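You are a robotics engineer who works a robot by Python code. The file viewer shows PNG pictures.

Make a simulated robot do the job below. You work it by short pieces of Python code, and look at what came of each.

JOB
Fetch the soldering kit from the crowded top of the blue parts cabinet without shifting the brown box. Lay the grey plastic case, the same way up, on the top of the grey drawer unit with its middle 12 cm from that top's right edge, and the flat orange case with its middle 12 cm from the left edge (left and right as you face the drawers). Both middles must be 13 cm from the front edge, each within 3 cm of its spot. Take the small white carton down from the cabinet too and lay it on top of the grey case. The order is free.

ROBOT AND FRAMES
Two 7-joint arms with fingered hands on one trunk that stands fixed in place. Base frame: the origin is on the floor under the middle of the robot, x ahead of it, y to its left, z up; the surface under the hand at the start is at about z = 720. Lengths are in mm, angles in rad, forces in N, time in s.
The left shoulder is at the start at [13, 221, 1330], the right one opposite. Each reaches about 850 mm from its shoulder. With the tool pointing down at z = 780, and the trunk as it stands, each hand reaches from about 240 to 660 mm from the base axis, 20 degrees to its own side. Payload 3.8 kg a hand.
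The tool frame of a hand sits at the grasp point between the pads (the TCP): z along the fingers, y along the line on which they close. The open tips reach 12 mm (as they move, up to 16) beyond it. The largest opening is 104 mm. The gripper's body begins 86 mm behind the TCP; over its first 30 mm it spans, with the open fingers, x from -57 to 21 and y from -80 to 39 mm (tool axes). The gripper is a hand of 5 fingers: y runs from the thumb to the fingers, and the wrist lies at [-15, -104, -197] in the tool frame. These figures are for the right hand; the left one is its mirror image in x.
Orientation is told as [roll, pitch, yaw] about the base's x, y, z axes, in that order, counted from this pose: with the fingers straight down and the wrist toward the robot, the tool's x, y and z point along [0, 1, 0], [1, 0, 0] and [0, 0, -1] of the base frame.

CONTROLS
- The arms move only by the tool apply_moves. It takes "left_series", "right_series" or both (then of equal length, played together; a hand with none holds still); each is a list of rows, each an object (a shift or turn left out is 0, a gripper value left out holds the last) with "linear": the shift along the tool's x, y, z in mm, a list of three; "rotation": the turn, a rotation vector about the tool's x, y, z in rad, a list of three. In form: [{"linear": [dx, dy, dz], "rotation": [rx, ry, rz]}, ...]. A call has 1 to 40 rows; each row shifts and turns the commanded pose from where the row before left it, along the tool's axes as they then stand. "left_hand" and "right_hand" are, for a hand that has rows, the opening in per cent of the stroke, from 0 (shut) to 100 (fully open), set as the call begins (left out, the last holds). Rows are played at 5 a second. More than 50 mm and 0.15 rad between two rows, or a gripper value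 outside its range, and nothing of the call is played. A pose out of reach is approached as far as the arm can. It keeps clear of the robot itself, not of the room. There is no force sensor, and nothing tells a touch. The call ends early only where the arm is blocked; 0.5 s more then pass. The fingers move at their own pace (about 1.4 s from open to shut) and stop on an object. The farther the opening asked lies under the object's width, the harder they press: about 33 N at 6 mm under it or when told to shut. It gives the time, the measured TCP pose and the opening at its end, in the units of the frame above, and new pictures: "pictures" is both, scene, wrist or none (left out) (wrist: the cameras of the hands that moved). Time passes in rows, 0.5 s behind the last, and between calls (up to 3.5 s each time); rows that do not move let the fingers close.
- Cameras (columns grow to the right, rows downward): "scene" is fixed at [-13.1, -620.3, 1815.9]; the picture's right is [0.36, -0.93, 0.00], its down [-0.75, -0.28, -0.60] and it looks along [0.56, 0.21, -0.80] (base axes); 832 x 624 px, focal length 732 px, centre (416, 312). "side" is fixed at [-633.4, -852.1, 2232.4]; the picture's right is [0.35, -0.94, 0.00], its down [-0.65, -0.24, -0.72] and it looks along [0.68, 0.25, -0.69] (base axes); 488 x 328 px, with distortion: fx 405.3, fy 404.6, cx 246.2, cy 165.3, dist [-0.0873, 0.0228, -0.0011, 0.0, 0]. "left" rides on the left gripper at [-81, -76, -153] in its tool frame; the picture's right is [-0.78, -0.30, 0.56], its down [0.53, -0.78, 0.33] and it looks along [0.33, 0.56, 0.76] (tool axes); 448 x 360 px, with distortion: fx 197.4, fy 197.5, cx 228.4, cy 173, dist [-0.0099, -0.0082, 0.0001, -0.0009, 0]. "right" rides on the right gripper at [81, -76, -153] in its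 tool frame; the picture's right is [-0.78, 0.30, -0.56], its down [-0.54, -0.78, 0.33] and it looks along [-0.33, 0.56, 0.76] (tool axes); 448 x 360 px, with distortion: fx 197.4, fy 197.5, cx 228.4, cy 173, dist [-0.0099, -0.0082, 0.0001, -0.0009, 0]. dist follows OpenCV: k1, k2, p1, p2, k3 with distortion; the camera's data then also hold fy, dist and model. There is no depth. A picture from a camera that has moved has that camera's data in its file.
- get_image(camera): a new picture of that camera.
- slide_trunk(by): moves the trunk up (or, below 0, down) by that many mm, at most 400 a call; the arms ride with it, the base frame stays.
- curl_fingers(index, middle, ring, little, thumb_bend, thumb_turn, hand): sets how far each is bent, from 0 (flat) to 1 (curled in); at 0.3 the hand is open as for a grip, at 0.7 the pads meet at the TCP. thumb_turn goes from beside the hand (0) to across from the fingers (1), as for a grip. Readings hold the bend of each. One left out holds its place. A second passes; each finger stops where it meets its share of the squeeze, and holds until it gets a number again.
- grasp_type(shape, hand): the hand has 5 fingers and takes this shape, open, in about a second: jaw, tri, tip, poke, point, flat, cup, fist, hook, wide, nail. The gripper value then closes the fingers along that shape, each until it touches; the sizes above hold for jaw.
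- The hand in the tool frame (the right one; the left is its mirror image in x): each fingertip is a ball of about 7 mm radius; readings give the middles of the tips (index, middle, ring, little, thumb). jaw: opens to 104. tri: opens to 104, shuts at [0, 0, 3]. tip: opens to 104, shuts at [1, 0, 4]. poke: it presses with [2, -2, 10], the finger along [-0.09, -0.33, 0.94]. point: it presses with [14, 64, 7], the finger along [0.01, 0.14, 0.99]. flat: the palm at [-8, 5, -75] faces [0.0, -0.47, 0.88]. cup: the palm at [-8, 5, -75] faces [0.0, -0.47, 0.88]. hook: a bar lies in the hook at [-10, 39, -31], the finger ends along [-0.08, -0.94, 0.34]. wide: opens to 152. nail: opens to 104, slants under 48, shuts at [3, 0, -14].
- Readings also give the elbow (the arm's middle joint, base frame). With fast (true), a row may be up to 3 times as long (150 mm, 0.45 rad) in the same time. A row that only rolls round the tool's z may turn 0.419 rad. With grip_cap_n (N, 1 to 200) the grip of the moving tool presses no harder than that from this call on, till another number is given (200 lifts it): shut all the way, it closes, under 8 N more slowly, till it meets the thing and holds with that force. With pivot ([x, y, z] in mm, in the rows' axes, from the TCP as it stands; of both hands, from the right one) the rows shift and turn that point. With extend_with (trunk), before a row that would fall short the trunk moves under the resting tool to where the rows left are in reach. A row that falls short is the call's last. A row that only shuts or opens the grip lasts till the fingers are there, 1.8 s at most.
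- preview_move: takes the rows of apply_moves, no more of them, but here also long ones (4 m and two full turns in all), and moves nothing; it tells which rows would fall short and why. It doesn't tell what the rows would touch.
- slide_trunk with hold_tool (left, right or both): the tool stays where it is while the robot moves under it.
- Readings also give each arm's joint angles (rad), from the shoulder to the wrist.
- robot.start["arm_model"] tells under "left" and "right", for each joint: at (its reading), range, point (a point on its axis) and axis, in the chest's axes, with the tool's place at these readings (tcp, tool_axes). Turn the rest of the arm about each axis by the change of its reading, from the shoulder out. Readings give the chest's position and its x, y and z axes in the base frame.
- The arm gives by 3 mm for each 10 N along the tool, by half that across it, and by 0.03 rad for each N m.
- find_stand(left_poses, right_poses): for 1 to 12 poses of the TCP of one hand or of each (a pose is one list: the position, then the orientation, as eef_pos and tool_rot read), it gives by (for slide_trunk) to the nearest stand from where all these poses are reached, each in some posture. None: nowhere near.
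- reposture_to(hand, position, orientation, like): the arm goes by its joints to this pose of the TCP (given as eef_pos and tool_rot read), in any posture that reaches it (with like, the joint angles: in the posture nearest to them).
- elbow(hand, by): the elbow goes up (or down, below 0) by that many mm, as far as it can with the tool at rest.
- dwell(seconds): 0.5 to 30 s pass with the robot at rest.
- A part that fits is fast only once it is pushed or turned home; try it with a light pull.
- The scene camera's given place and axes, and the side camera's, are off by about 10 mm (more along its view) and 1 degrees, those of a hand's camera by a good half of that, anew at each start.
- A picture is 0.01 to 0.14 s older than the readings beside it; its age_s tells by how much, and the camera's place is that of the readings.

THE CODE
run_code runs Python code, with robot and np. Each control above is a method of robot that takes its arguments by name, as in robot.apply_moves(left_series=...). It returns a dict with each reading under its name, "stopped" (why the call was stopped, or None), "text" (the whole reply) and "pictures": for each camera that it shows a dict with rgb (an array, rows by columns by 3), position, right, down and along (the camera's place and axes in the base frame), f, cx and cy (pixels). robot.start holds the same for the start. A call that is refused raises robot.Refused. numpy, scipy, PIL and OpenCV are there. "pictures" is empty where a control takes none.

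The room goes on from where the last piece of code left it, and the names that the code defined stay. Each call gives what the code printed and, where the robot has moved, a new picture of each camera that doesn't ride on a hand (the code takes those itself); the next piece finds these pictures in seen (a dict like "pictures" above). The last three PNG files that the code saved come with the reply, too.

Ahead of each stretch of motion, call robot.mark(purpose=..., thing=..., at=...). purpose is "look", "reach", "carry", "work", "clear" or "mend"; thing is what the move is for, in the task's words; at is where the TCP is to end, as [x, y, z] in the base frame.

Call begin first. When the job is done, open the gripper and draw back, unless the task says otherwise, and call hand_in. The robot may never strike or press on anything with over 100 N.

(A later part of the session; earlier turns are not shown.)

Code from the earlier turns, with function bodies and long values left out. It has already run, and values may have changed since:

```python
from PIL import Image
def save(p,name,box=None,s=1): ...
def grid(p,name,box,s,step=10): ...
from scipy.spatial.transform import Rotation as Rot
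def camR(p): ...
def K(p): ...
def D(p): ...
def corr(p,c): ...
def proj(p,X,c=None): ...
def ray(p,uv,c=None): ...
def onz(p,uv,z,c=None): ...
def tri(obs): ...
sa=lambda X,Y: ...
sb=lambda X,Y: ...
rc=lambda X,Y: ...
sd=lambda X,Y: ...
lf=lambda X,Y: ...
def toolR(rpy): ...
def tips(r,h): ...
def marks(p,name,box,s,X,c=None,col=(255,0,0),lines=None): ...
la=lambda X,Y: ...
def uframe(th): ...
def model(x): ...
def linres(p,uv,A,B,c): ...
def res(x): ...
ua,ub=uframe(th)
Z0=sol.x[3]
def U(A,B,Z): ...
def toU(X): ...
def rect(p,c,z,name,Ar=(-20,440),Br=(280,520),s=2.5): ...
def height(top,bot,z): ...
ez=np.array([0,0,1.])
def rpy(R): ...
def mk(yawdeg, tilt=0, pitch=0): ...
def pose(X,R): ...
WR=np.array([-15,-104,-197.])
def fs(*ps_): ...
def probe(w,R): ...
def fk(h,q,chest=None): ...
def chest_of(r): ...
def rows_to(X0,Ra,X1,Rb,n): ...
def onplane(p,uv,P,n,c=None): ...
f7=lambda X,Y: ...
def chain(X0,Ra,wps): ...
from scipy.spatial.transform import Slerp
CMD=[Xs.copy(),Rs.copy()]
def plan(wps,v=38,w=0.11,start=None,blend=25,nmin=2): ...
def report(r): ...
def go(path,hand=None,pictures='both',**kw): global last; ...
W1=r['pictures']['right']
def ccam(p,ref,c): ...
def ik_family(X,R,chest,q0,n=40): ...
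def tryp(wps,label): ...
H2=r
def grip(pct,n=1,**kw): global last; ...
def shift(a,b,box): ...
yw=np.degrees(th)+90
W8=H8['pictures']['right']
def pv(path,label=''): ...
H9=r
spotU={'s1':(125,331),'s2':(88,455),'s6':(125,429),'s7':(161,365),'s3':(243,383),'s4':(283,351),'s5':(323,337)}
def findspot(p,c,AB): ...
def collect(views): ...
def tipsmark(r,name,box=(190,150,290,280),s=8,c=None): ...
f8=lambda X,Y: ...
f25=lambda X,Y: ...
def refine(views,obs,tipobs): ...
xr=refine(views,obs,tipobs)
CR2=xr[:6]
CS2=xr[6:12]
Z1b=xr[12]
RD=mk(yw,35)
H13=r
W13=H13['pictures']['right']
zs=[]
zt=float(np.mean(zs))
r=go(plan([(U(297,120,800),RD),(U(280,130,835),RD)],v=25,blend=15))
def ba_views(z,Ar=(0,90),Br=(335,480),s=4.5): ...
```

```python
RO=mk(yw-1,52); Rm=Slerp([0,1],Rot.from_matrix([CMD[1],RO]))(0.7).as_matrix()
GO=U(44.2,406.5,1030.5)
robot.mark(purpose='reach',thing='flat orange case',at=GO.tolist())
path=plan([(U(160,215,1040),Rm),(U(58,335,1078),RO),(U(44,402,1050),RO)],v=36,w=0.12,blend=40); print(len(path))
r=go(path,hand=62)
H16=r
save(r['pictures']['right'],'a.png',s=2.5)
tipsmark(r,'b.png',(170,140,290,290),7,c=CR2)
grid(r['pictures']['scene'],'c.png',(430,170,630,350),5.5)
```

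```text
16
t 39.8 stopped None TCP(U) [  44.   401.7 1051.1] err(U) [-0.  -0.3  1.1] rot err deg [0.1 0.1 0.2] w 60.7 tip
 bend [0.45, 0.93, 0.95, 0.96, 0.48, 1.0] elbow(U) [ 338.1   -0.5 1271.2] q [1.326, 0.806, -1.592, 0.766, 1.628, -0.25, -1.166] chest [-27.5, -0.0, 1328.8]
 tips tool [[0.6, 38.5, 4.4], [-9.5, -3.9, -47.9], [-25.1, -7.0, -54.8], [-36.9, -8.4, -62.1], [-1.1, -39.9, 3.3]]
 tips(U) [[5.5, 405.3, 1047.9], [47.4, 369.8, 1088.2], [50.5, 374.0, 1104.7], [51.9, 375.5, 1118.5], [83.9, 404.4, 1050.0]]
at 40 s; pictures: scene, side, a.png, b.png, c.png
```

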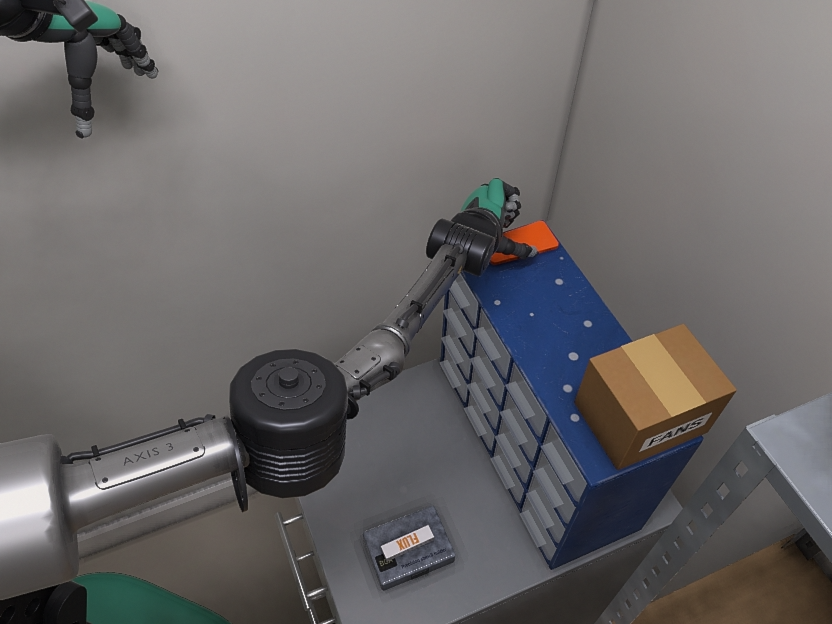

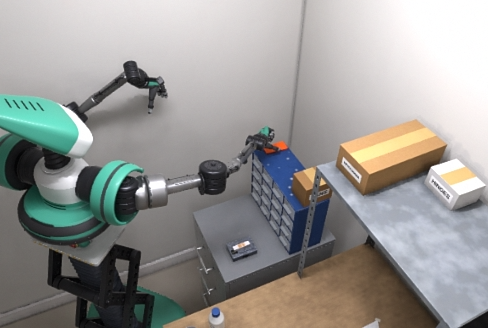

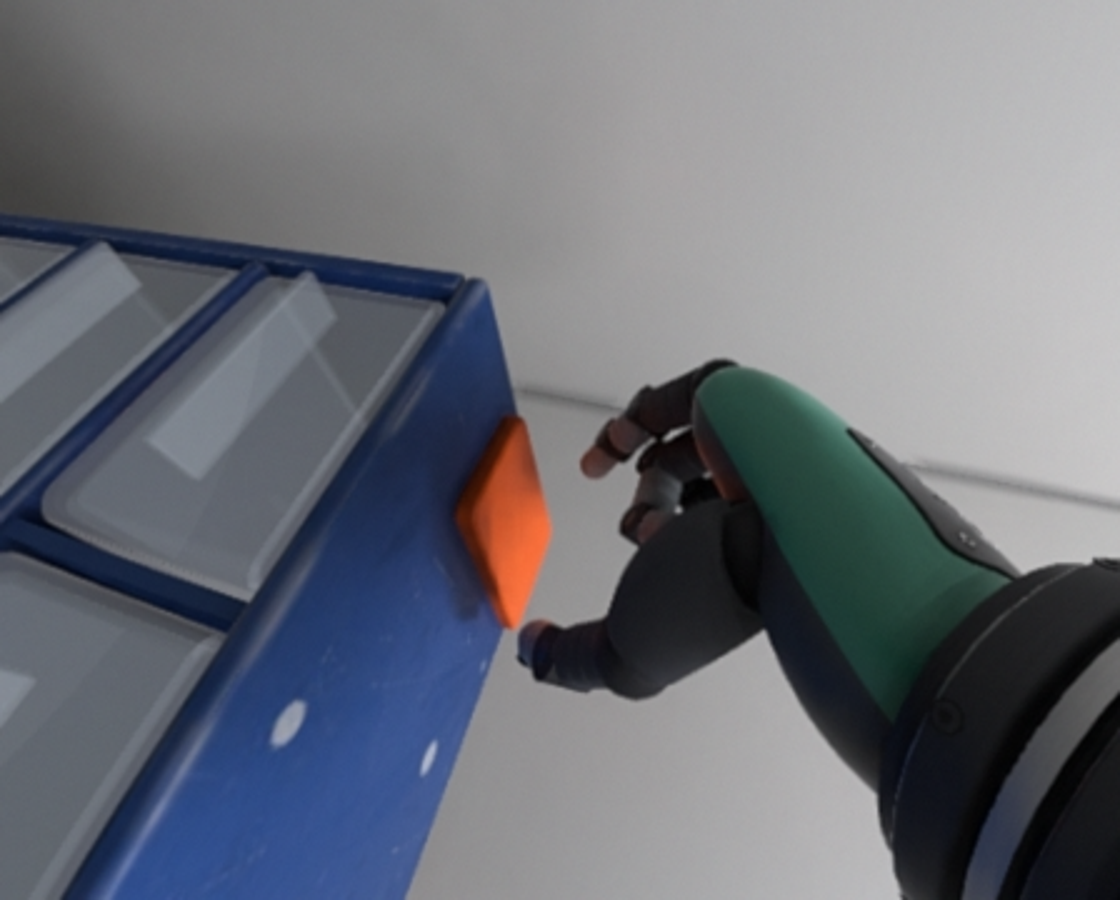

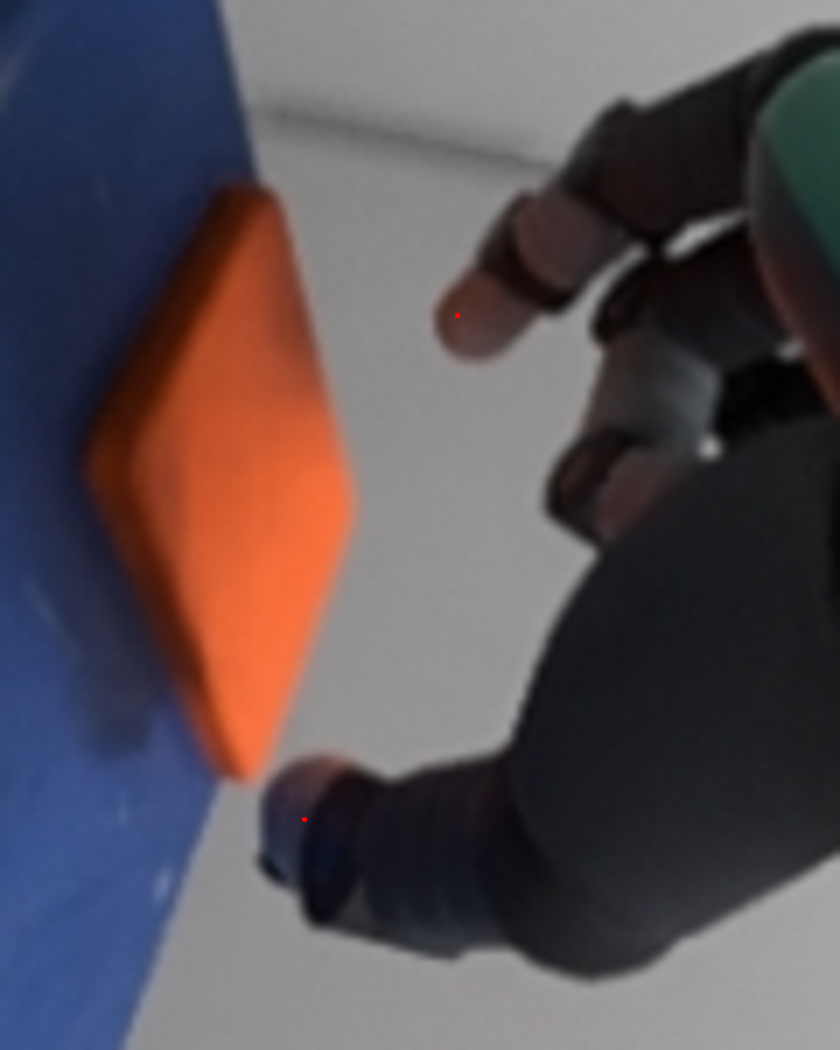

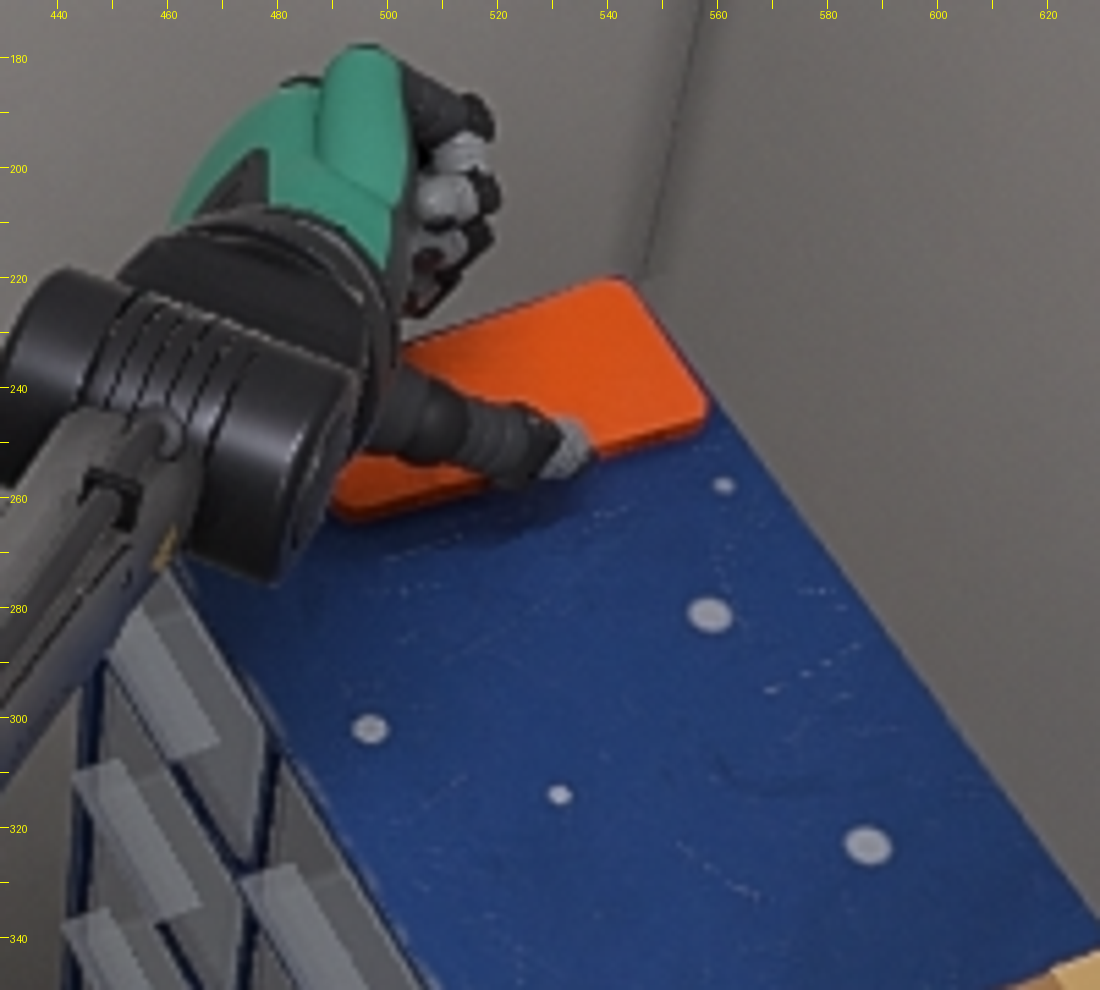

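```python
def orange_outline(z):
    cs_=[(20.7,356.3),(65.6,353.2),(73,459.8),(17.3,461.6)]
    return [U(a,b,z) for a,b in cs_+cs_[:1]]
edge=[U(11.5,309,Z1b),U(11.5,466,Z1b),U(200,466,Z1b)]
W16=H16['pictures']['right']
marks(W16,'a.png',(170,100,290,290),6,np.array([U(xr[13+2*k],xr[14+2*k],Z1b) for k in range(8)]),CR2,lines=[orange_outline(Z1b),orange_outline(Z1b+7),edge])
for n,uv in [('s1',f25(288.5,723.5)),('s7',f25(429,758)),('s2',f25(483,665))]:
    k=list(spotU).index(n); print(n,proj(W16,U(xr[13+2*k],xr[14+2*k],Z1b),CR2)[0]-uv)
f7b=lambda X,Y:(170+X/7-.5,140+Y/7-.5)
print('index',toU(onplane(W16,f7b(474,322),U(0,405,0),ub,CR2)),'thumb',toU(onplane(W16,f7b(312,806),U(0,404.4,0),ub,CR2)))
print('thumb tri',toU(tri([(W16,f7b(312,806),CR2),(H16['pictures']['scene'],(430+563/5.5-.5,170+450/5.5-.5),CS2)])))
```

```text
s1 [-1.5  0.2]
s7 [-63.6  65.2]
s2 [-0.4  0.2]
index [   6.1  405.  1050.8] thumb [  82.1  404.4 1050.3]
thumb tri [  82.5  404.6 1049.9]
at 40 s; pictures: a.png
```

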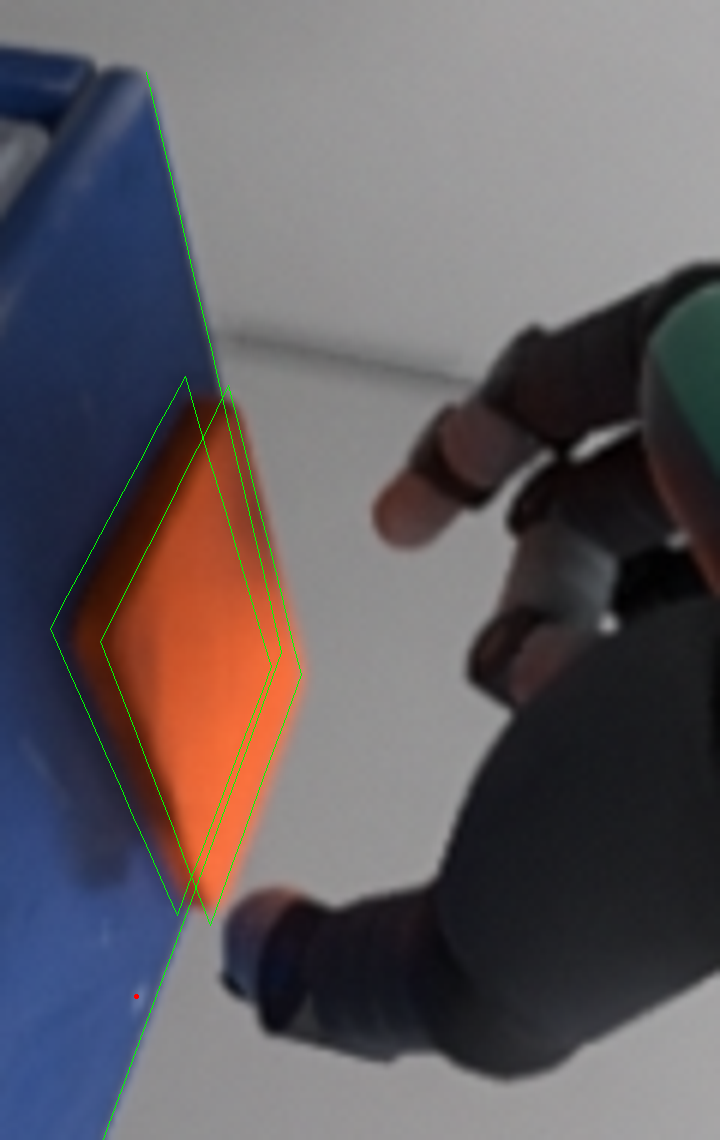

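```python
r=go(plan([(U(45.5,406.3,1028.5),RO)],v=8))
H17=r
tipsmark(r,'b.png',(180,160,280,280),9,c=CR2)
marks(r['pictures']['right'],'a.png',(170,100,290,290),6,None,CR2,lines=[orange_outline(Z1b),orange_outline(Z1b+7),edge])
grid(r['pictures']['scene'],'c.png',(460,190,580,300),9)
```

```text
t 41.5 stopped None TCP(U) [  45.7  405.3 1028.1] err(U) [ 0.2 -1.  -0.4] rot err deg [-0.1  0.3  0.1] w 62.2 tip
 bend [0.45, 0.93, 0.95, 0.96, 0.45, 1.0] elbow(U) [ 322.4   -4.9 1253.9] q [1.244, 0.749, -1.48, 0.66, 1.745, -0.243, -1.37] chest [-27.6, 0.4, 1328.8]
 tips tool [[0.6, 38.5, 4.4], [-9.5, -3.9, -47.9], [-25.1, -7.0, -54.8], [-36.9, -8.4, -62.1], [-1.7, -40.2, 3.4]]
 tips(U) [[7.3, 409.0, 1024.8], [49.0, 373.4, 1065.2], [52.1, 377.6, 1081.7], [53.4, 379.1, 1095.5], [86.0, 408.3, 1027.5]]
at 41 s; pictures: scene, side, b.png, a.png, c.png
```

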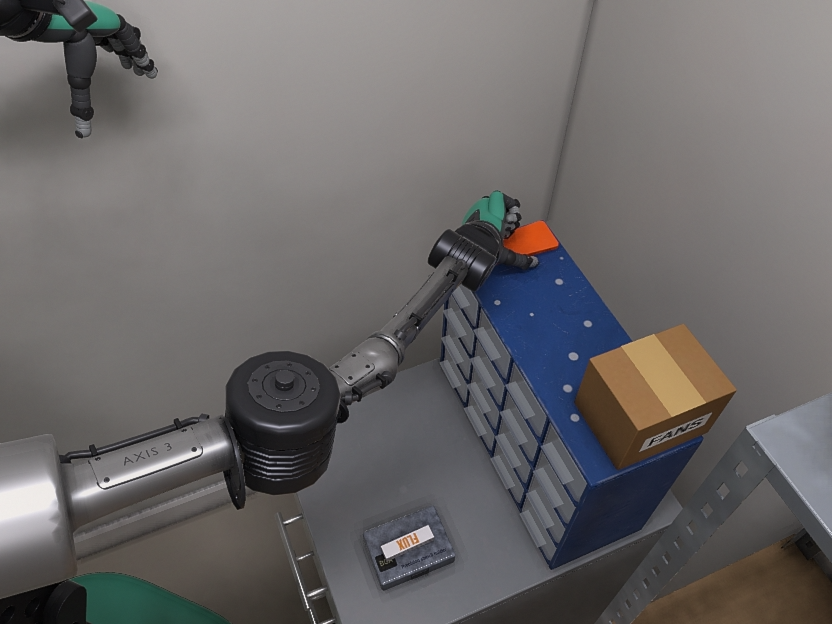

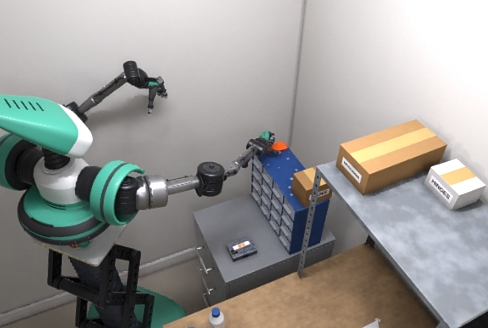

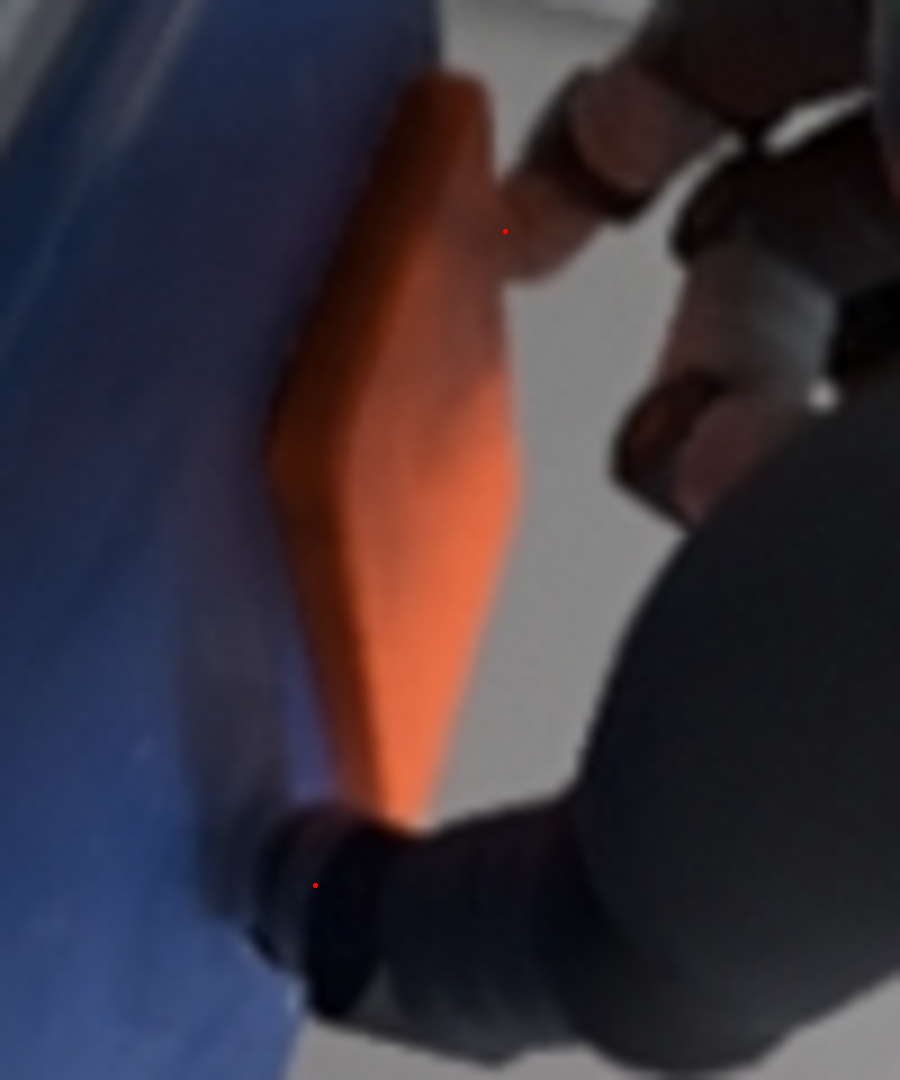

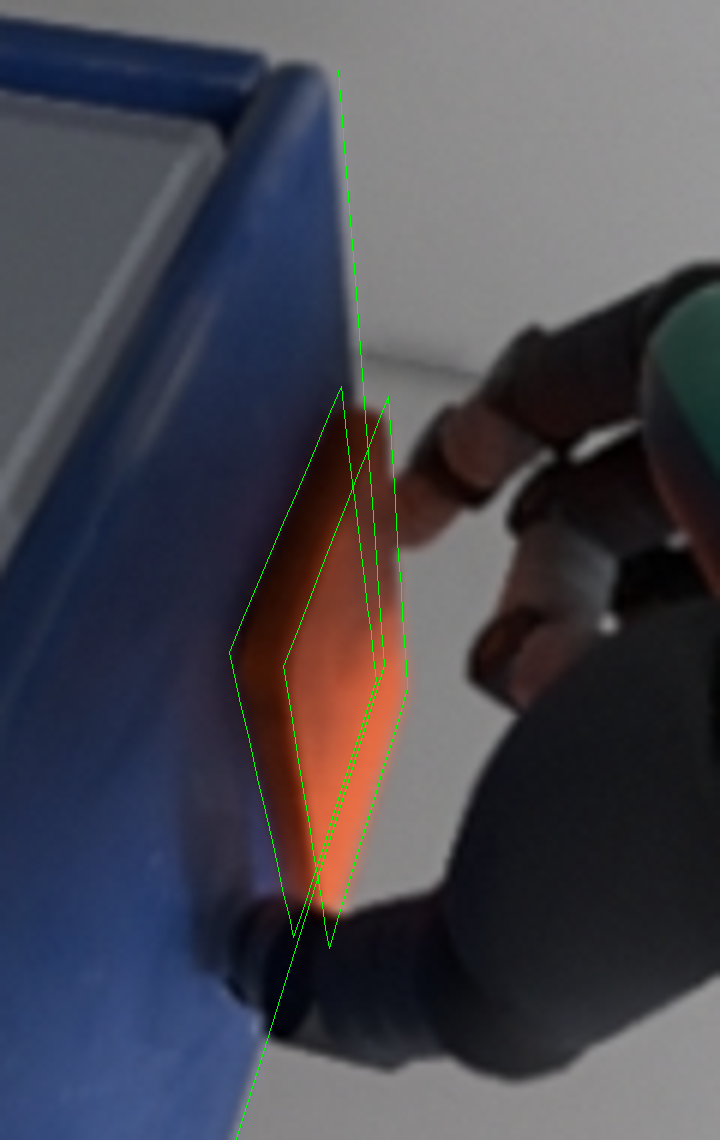

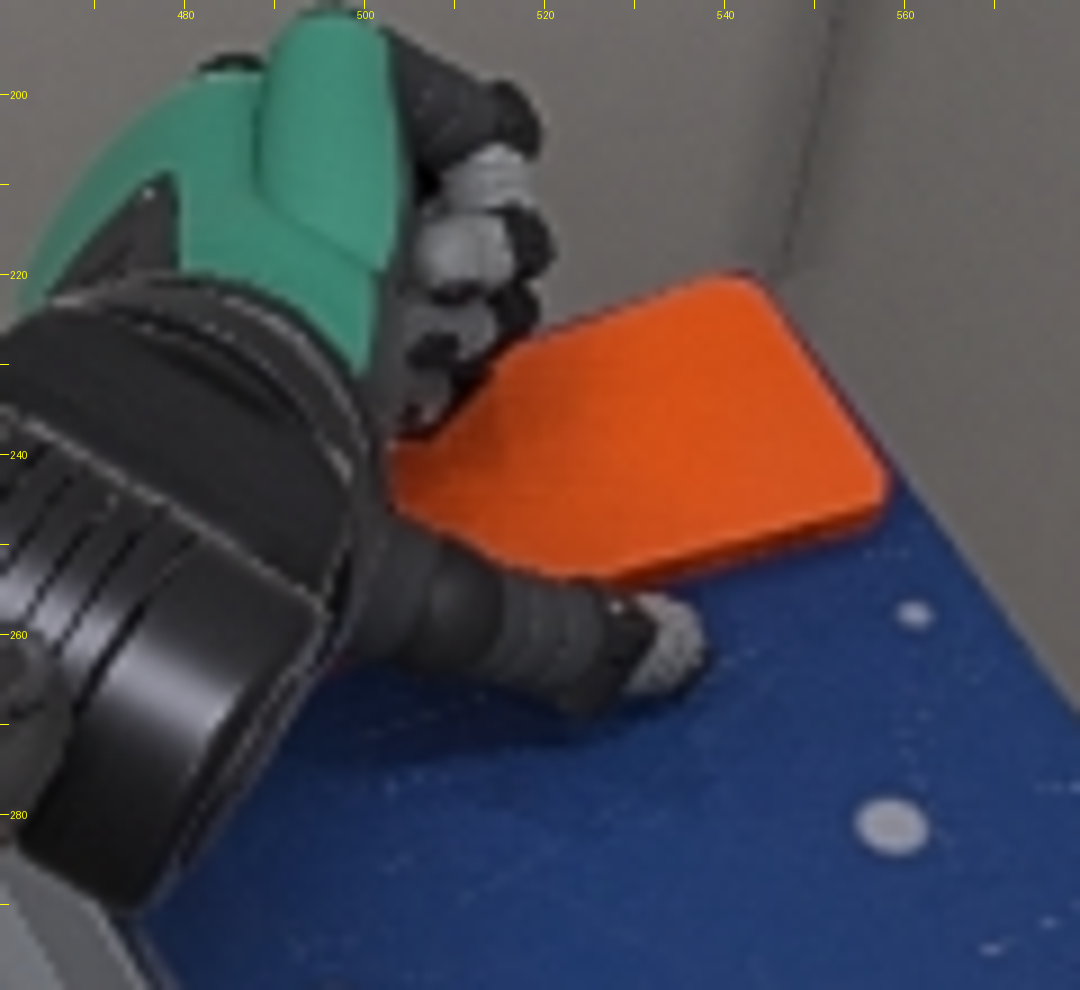

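```python
Rr=Rot.from_rotvec(ub*np.radians(-1.5)).as_matrix()
piv=U(85,409,1028)
Xn=piv+Rr@(CMD[0]-piv); RO2=Rr@RO
print(toU(Xn),toU(Xn+RO2@np.array([0,38,4])),toU(CMD[0]+RO@np.array([0,38,4])))
assert toU(Xn)[2]<1028.5
r=go([(Xn,RO2)]*5,hand=36,grip_cap_n=10)
H18=r
tipsmark(r,'b.png',(180,160,280,280),9,c=CR2)
grid(r['pictures']['scene'],'c.png',(460,190,580,300),9)
```

```text
[  45.5  406.3 1027.5] [   7.6  410.1 1024. ] [   7.6  410.1 1026. ]
t 42.9 stopped None TCP(U) [  43.   404.8 1029.4] err(U) [-2.5 -1.5  1.9] rot err deg [ 0.1 -0.3  0.2] w 46.5 tip
 bend [0.51, 0.98, 1.0, 1.0, 0.52, 1.0] elbow(U) [ 321.    -1.7 1257.4] q [1.257, 0.74, -1.503, 0.653, 1.717, -0.25, -1.34] chest [-27.8, 1.1, 1327.8]
 tips tool [[0.1, 31.4, 3.7], [-8.5, -3.9, -54.4], [-24.9, -7.6, -63.1], [-35.9, -7.5, -68.2], [-0.6, -29.1, 2.8]]
 tips(U) [[11.7, 408.1, 1026.4], [45.5, 367.0, 1069.6], [48.8, 370.2, 1087.9], [48.5, 372.9, 1099.7], [72.1, 406.9, 1028.8]]
at 43 s; pictures: scene, side, b.png, c.png
```

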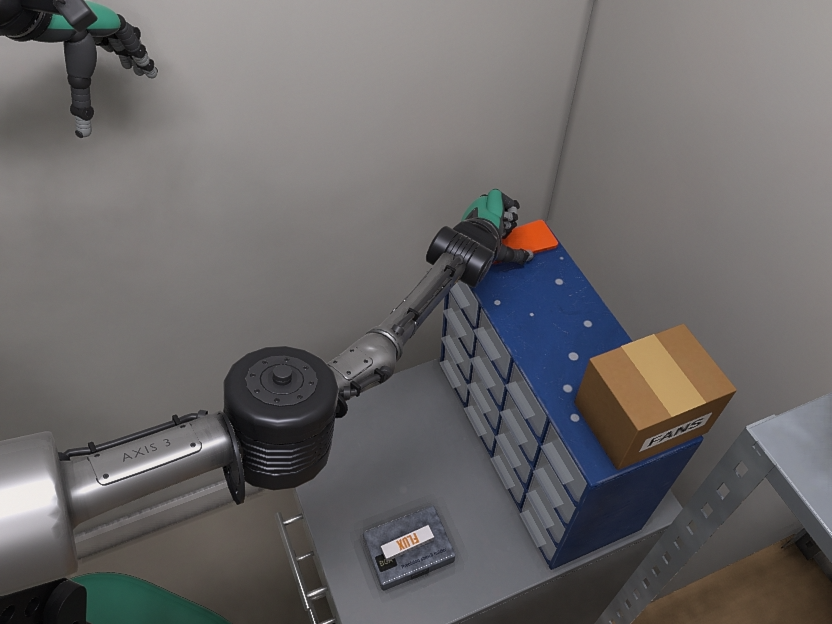

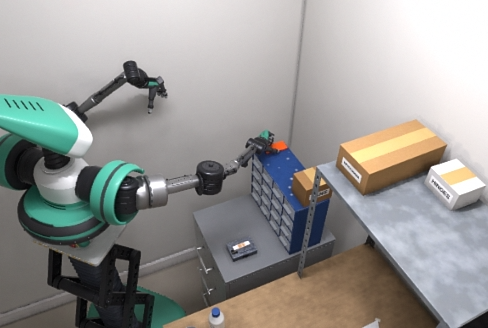

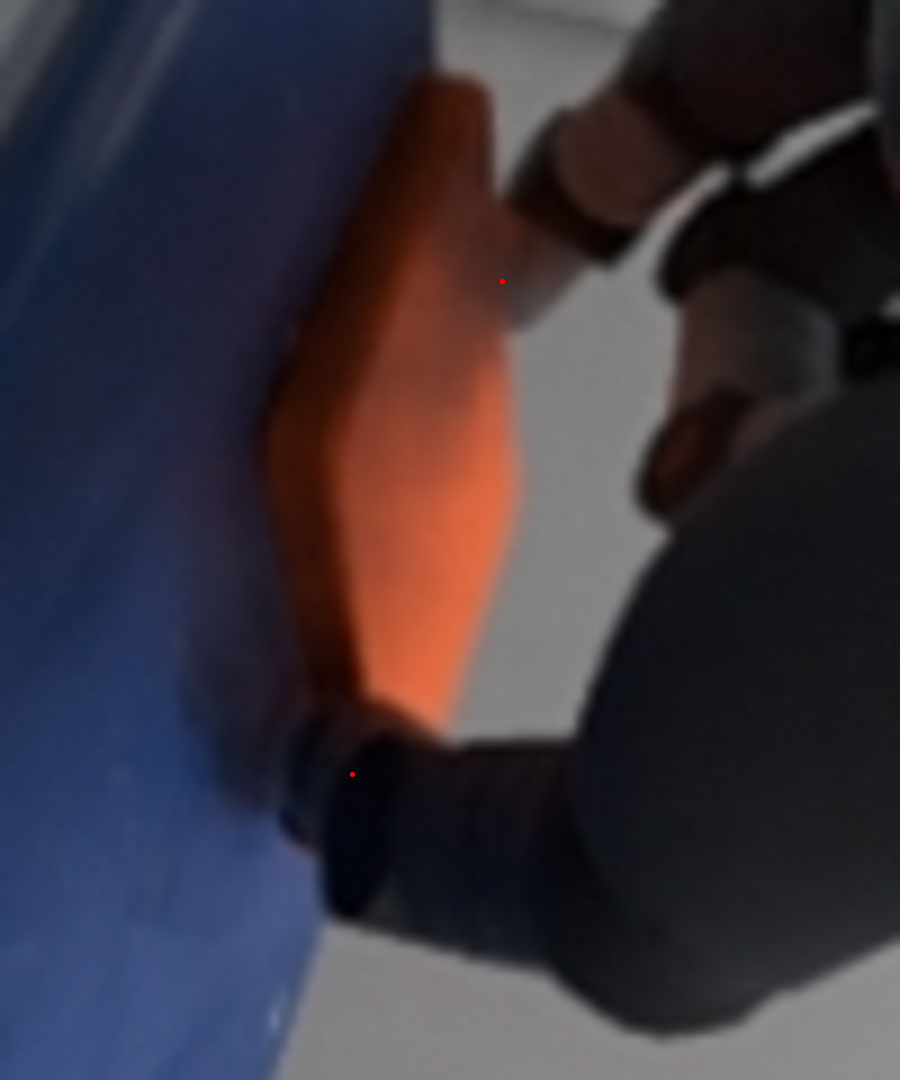

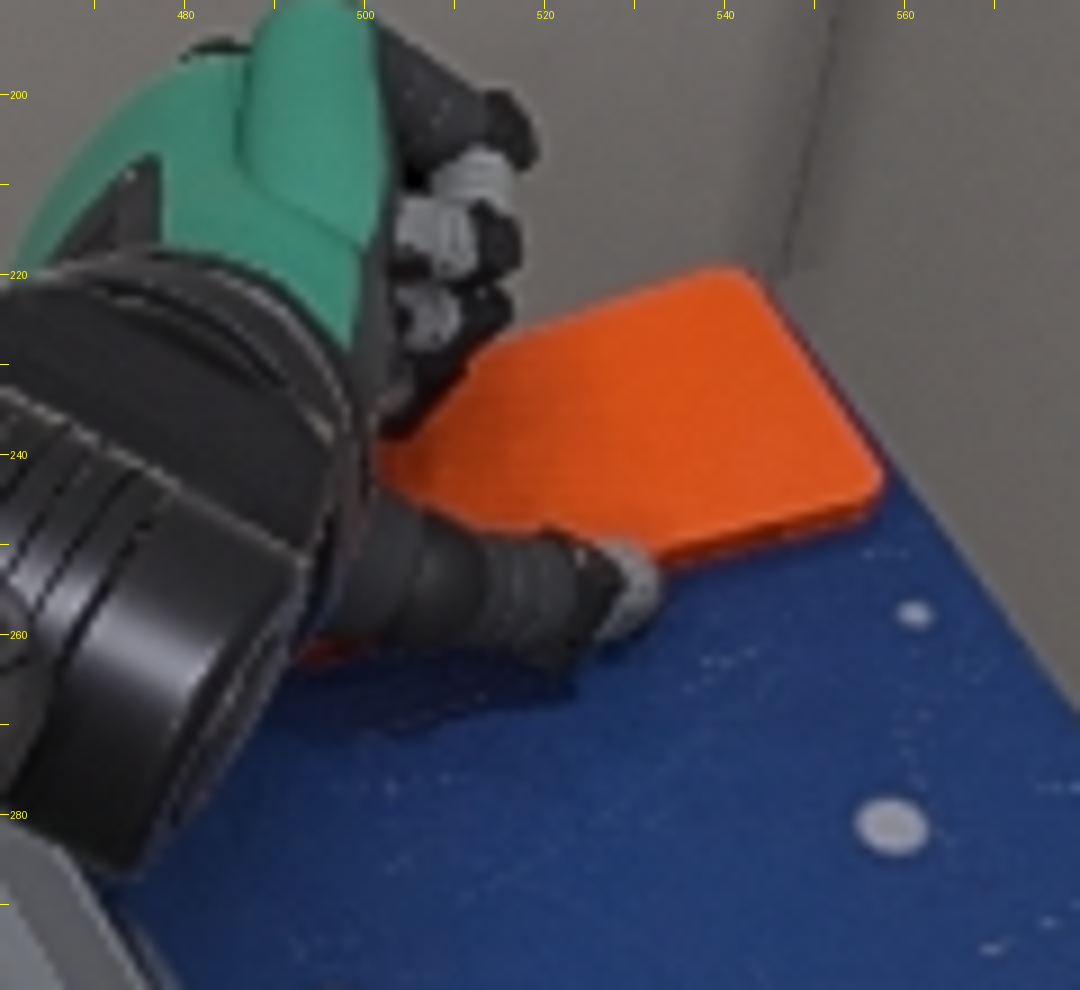

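```python
robot.mark(purpose='carry',thing='flat orange case',at=U(120,127,729).tolist())
r=go(plan([(U(47,403,1041),RO2)],v=4))
H19=r
a=H18['pictures']['right']['rgb'];b=r['pictures']['right']['rgb']
Image.fromarray(np.hstack([a[150:280,190:270],b[150:280,190:270]])).resize((1280,1040),Image.BICUBIC).save('a.png')
grid(r['pictures']['scene'],'c.png',(460,190,580,300),9)
```

```text
t 44.7 stopped None TCP(U) [  46.   401.4 1040.1] err(U) [-1.  -1.6 -0.9] rot err deg [ 0.1 -0.   0.1] w 46.3 tip
 bend [0.52, 1.0, 1.0, 1.0, 0.52, 1.0] elbow(U) [ 333.     0.1 1269.2] q [1.304, 0.789, -1.576, 0.74, 1.614, -0.25, -1.178] chest [-26.7, 0.1, 1329.9]
 tips tool [[1.0, 30.9, 2.8], [-8.5, -3.1, -58.4], [-24.5, -3.5, -65.7], [-36.7, -5.0, -69.8], [-0.6, -30.7, 3.5]]
 tips(U) [[15.2, 403.5, 1036.8], [47.5, 360.7, 1082.8], [47.5, 364.8, 1099.9], [48.8, 369.0, 1112.1], [76.8, 404.1, 1039.2]]
at 45 s; pictures: scene, side, a.png, c.png
```

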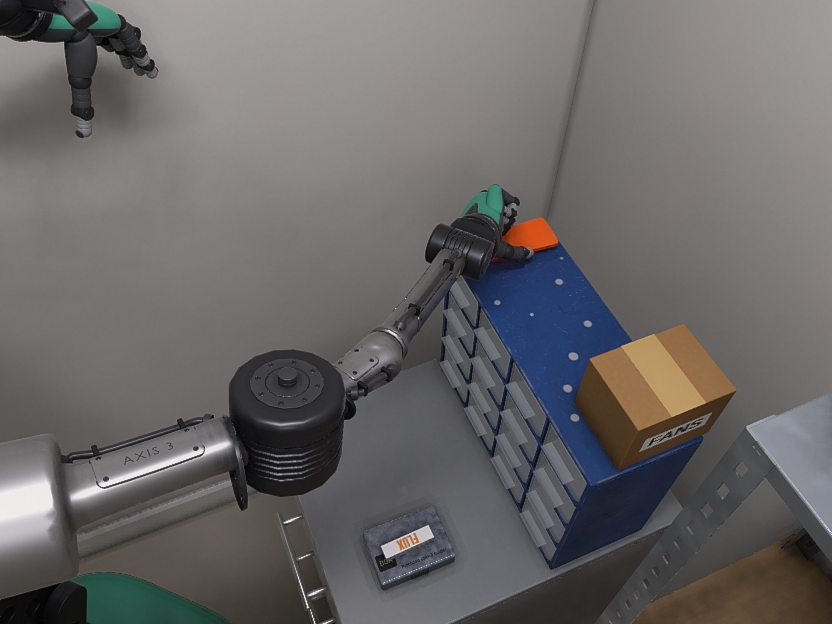

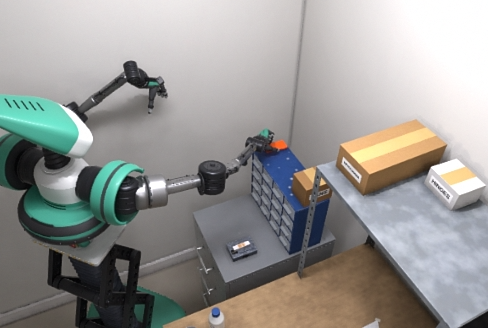

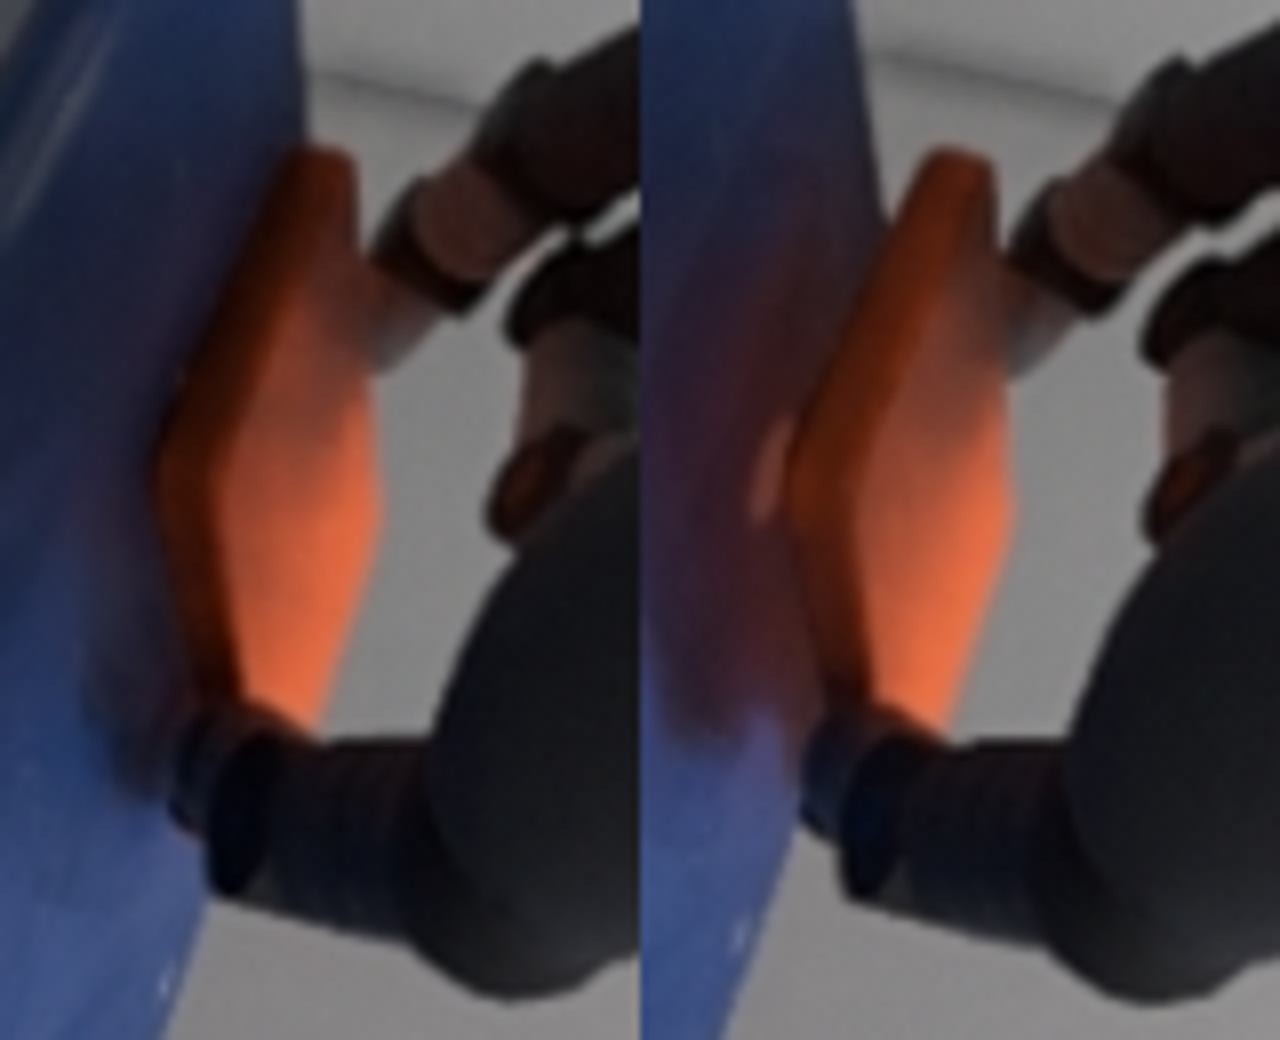

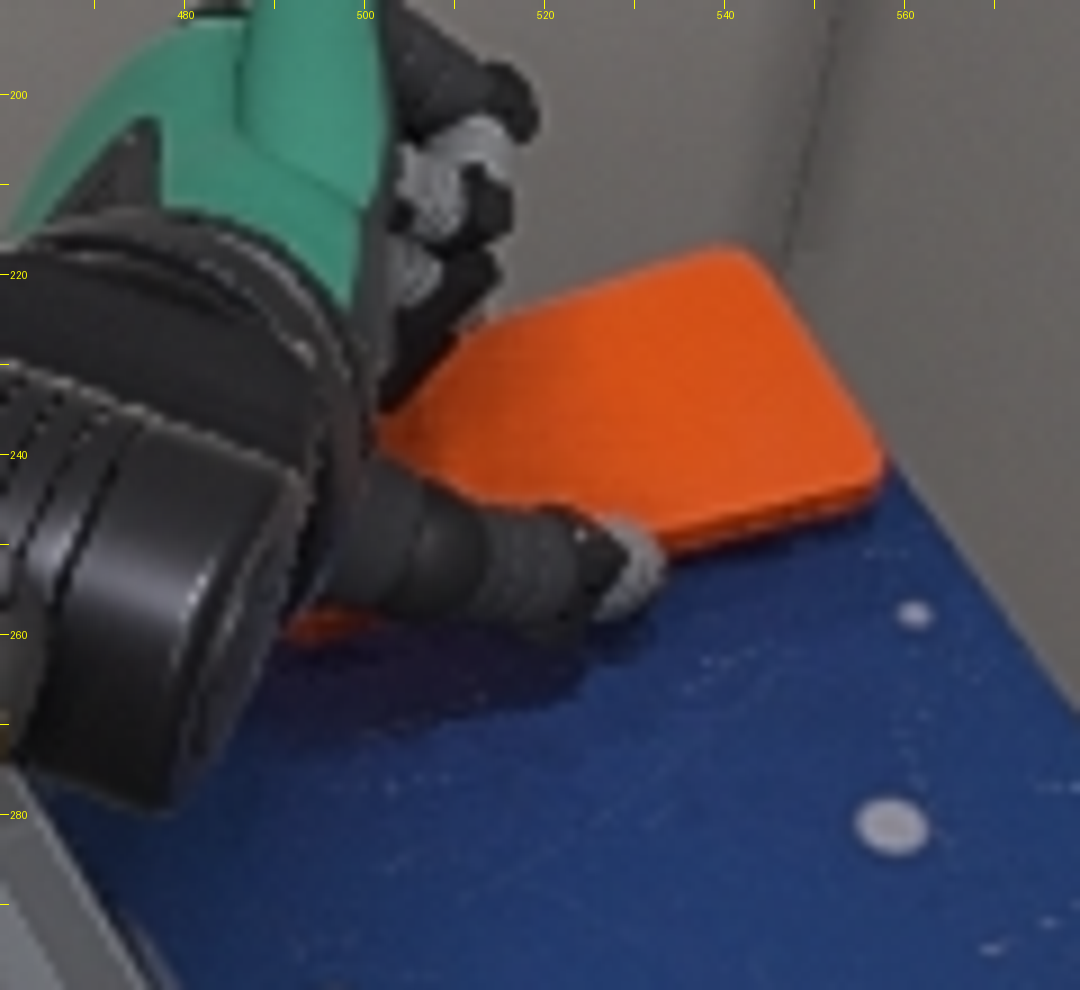

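```python
r=go(plan([(U(62,350,1052),RO2)],v=16))
H20=r
a=H19['pictures']['right']['rgb'];b=r['pictures']['right']['rgb']
Image.fromarray(np.hstack([a[150:280,190:270],b[150:280,190:270]])).resize((1280,1040),Image.BICUBIC).save('a.png')
def omask(im):
    i=im.astype(float); m=((i[...,0]>1.7*i[...,2])&(i[...,0]>1.6*i[...,1])&(i[...,0]>50))[150:250,190:245]
    yy,xx=np.nonzero(m); return len(xx),xx.mean().round(2),yy.mean().round(2)
for H in [H18,H19,H20]: print(omask(H['pictures']['right']['rgb']))
RE=Rot.from_rotvec(ez*np.radians(1)).as_matrix()@RO2
path=plan([(U(90,220,1052),RE),(U(118,140,930),RE),(U(120,127,800),RE),(U(120,127,745),RE)],v=28,blend=45); pv(path)
```

```text
t 46.3 stopped None TCP(U) [  62.1  347.7 1051.2] err(U) [ 0.1 -2.3 -0.8] rot err deg [ 0.1 -0.   0.1] w 46.3 tip
 bend [0.52, 1.0, 1.0, 1.0, 0.52, 1.0] elbow(U) [ 405.8    2.4 1287.6] q [1.339, 1.031, -1.639, 1.213, 0.84, -0.312, -0.346] chest [-26.7, 0.3, 1330.1]
 tips tool [[1.0, 30.9, 2.8], [-8.5, -3.1, -58.4], [-24.5, -3.5, -65.7], [-36.7, -5.0, -69.8], [-0.6, -30.7, 3.5]]
 tips(U) [[31.3, 349.7, 1047.9], [63.6, 306.9, 1093.9], [63.6, 311.0, 1111.0], [64.9, 315.2, 1123.2], [92.9, 350.3, 1050.3]]
(1198, np.float64(35.66), np.float64(57.8))
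(1678, np.float64(30.74), np.float64(57.39))
(1411, np.float64(32.7), np.float64(56.69))
 20 every row is in reach
at 46 s; pictures: scene, side, a.png
```

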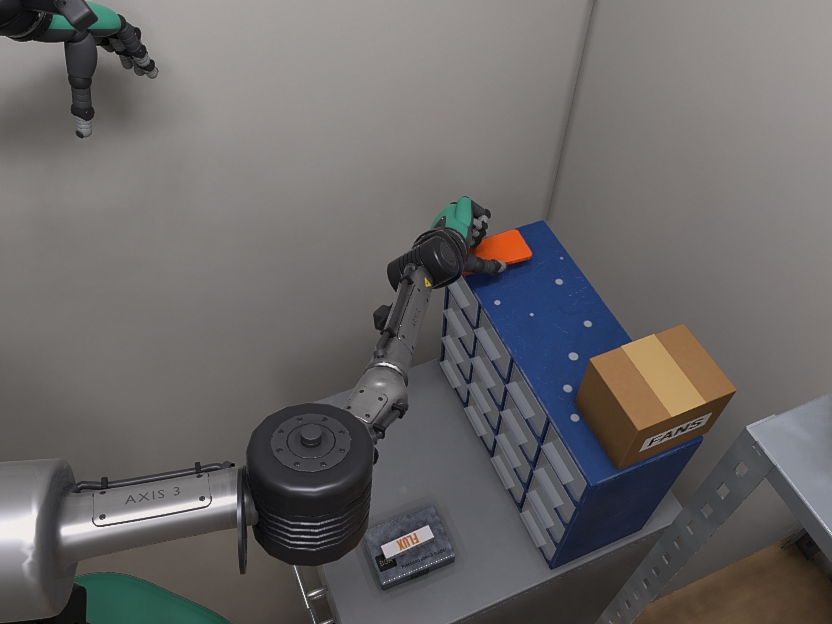

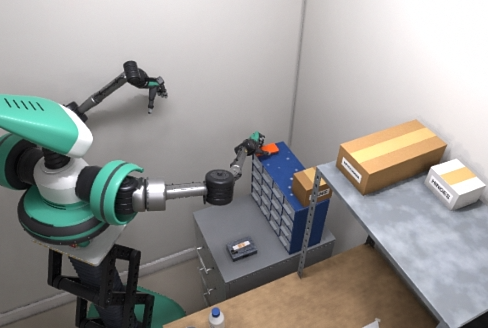

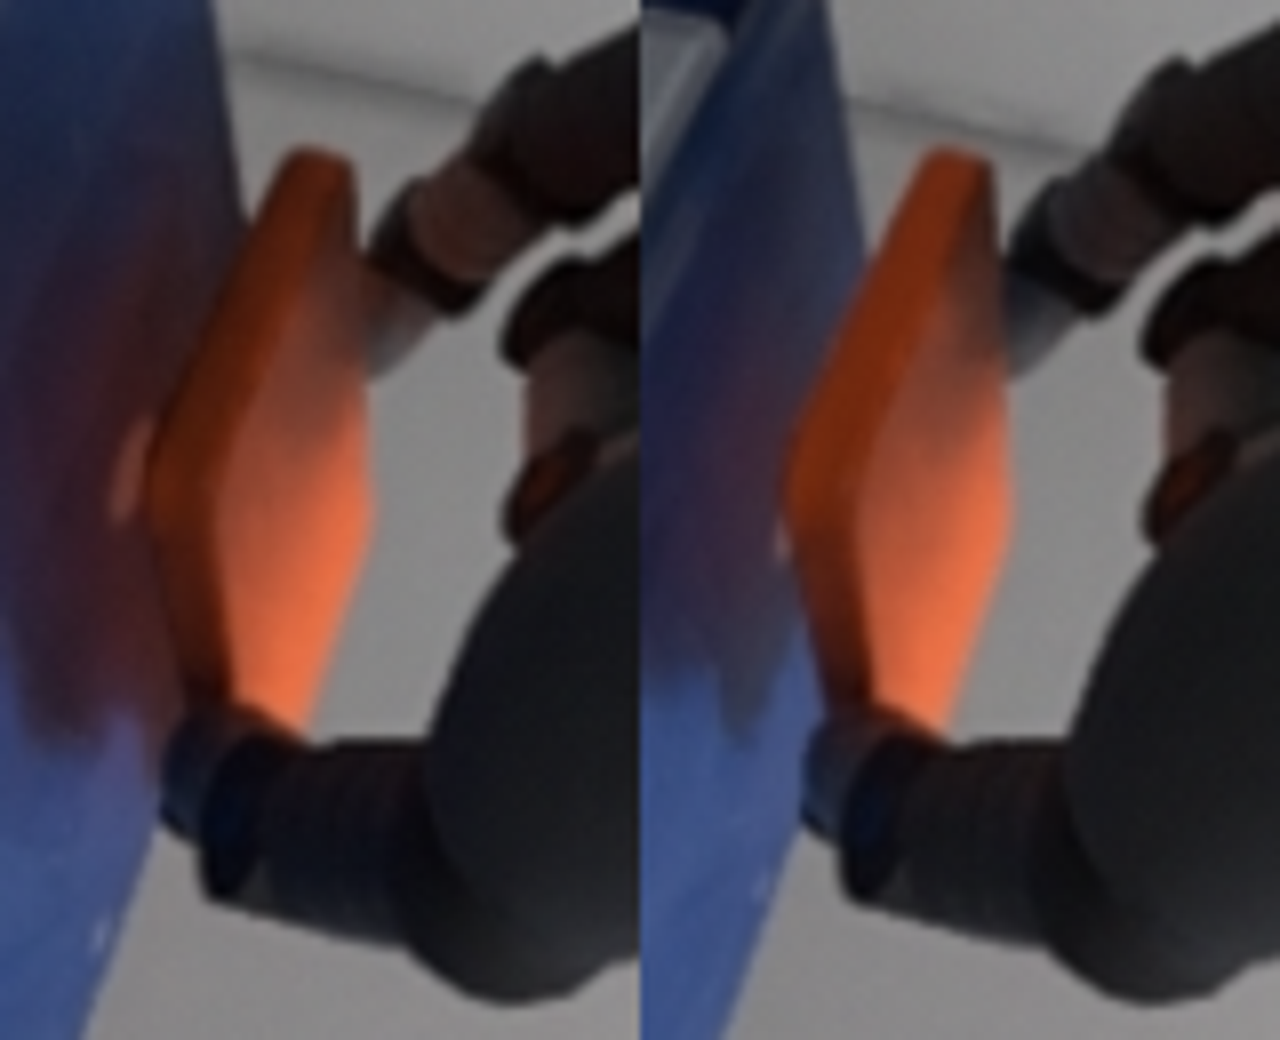

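```python
path=plan([(U(90,215,1052),RE),(U(118,140,930),RE),(U(120.5,126,800),RE),(U(120.5,126,745),RE)],v=28,blend=45)
r=go(path)
H21=r
save(r['pictures']['right'],'a.png',s=2.5)
rect(r['pictures']['scene'],CS2,Z0,'b.png',(-30,450),(-30,330),2.2)
a=H20['pictures']['right']['rgb'];b=r['pictures']['right']['rgb']
Image.fromarray(np.hstack([a[150:280,190:270],b[150:280,190:270]])).resize((1280,1040),Image.BICUBIC).save('c.png')
```

```text
t 50.6 stopped None TCP(U) [119.9 124.5 742.5] err(U) [-0.6 -1.5 -2.5] rot err deg [-0.   0.2  0.1] w 46.1 tip
 bend [0.52, 1.0, 1.0, 1.0, 0.52, 1.0] elbow(U) [ 414.6  -67.3 1145. ] q [0.552, 0.834, -1.539, 1.248, -0.883, -0.628, 1.199] chest [-27.0, 0.3, 1330.5]
 tips tool [[1.0, 30.9, 2.8], [-8.5, -3.1, -58.4], [-24.5, -3.5, -65.7], [-36.7, -5.0, -69.8], [-0.6, -30.7, 3.5]]
 tips(U) [[89.0, 126.0, 739.1], [121.8, 83.7, 785.3], [121.7, 87.9, 802.4], [122.8, 92.2, 814.6], [150.6, 127.6, 741.7]]
at 51 s; pictures: scene, side, a.png, b.png, c.png
```

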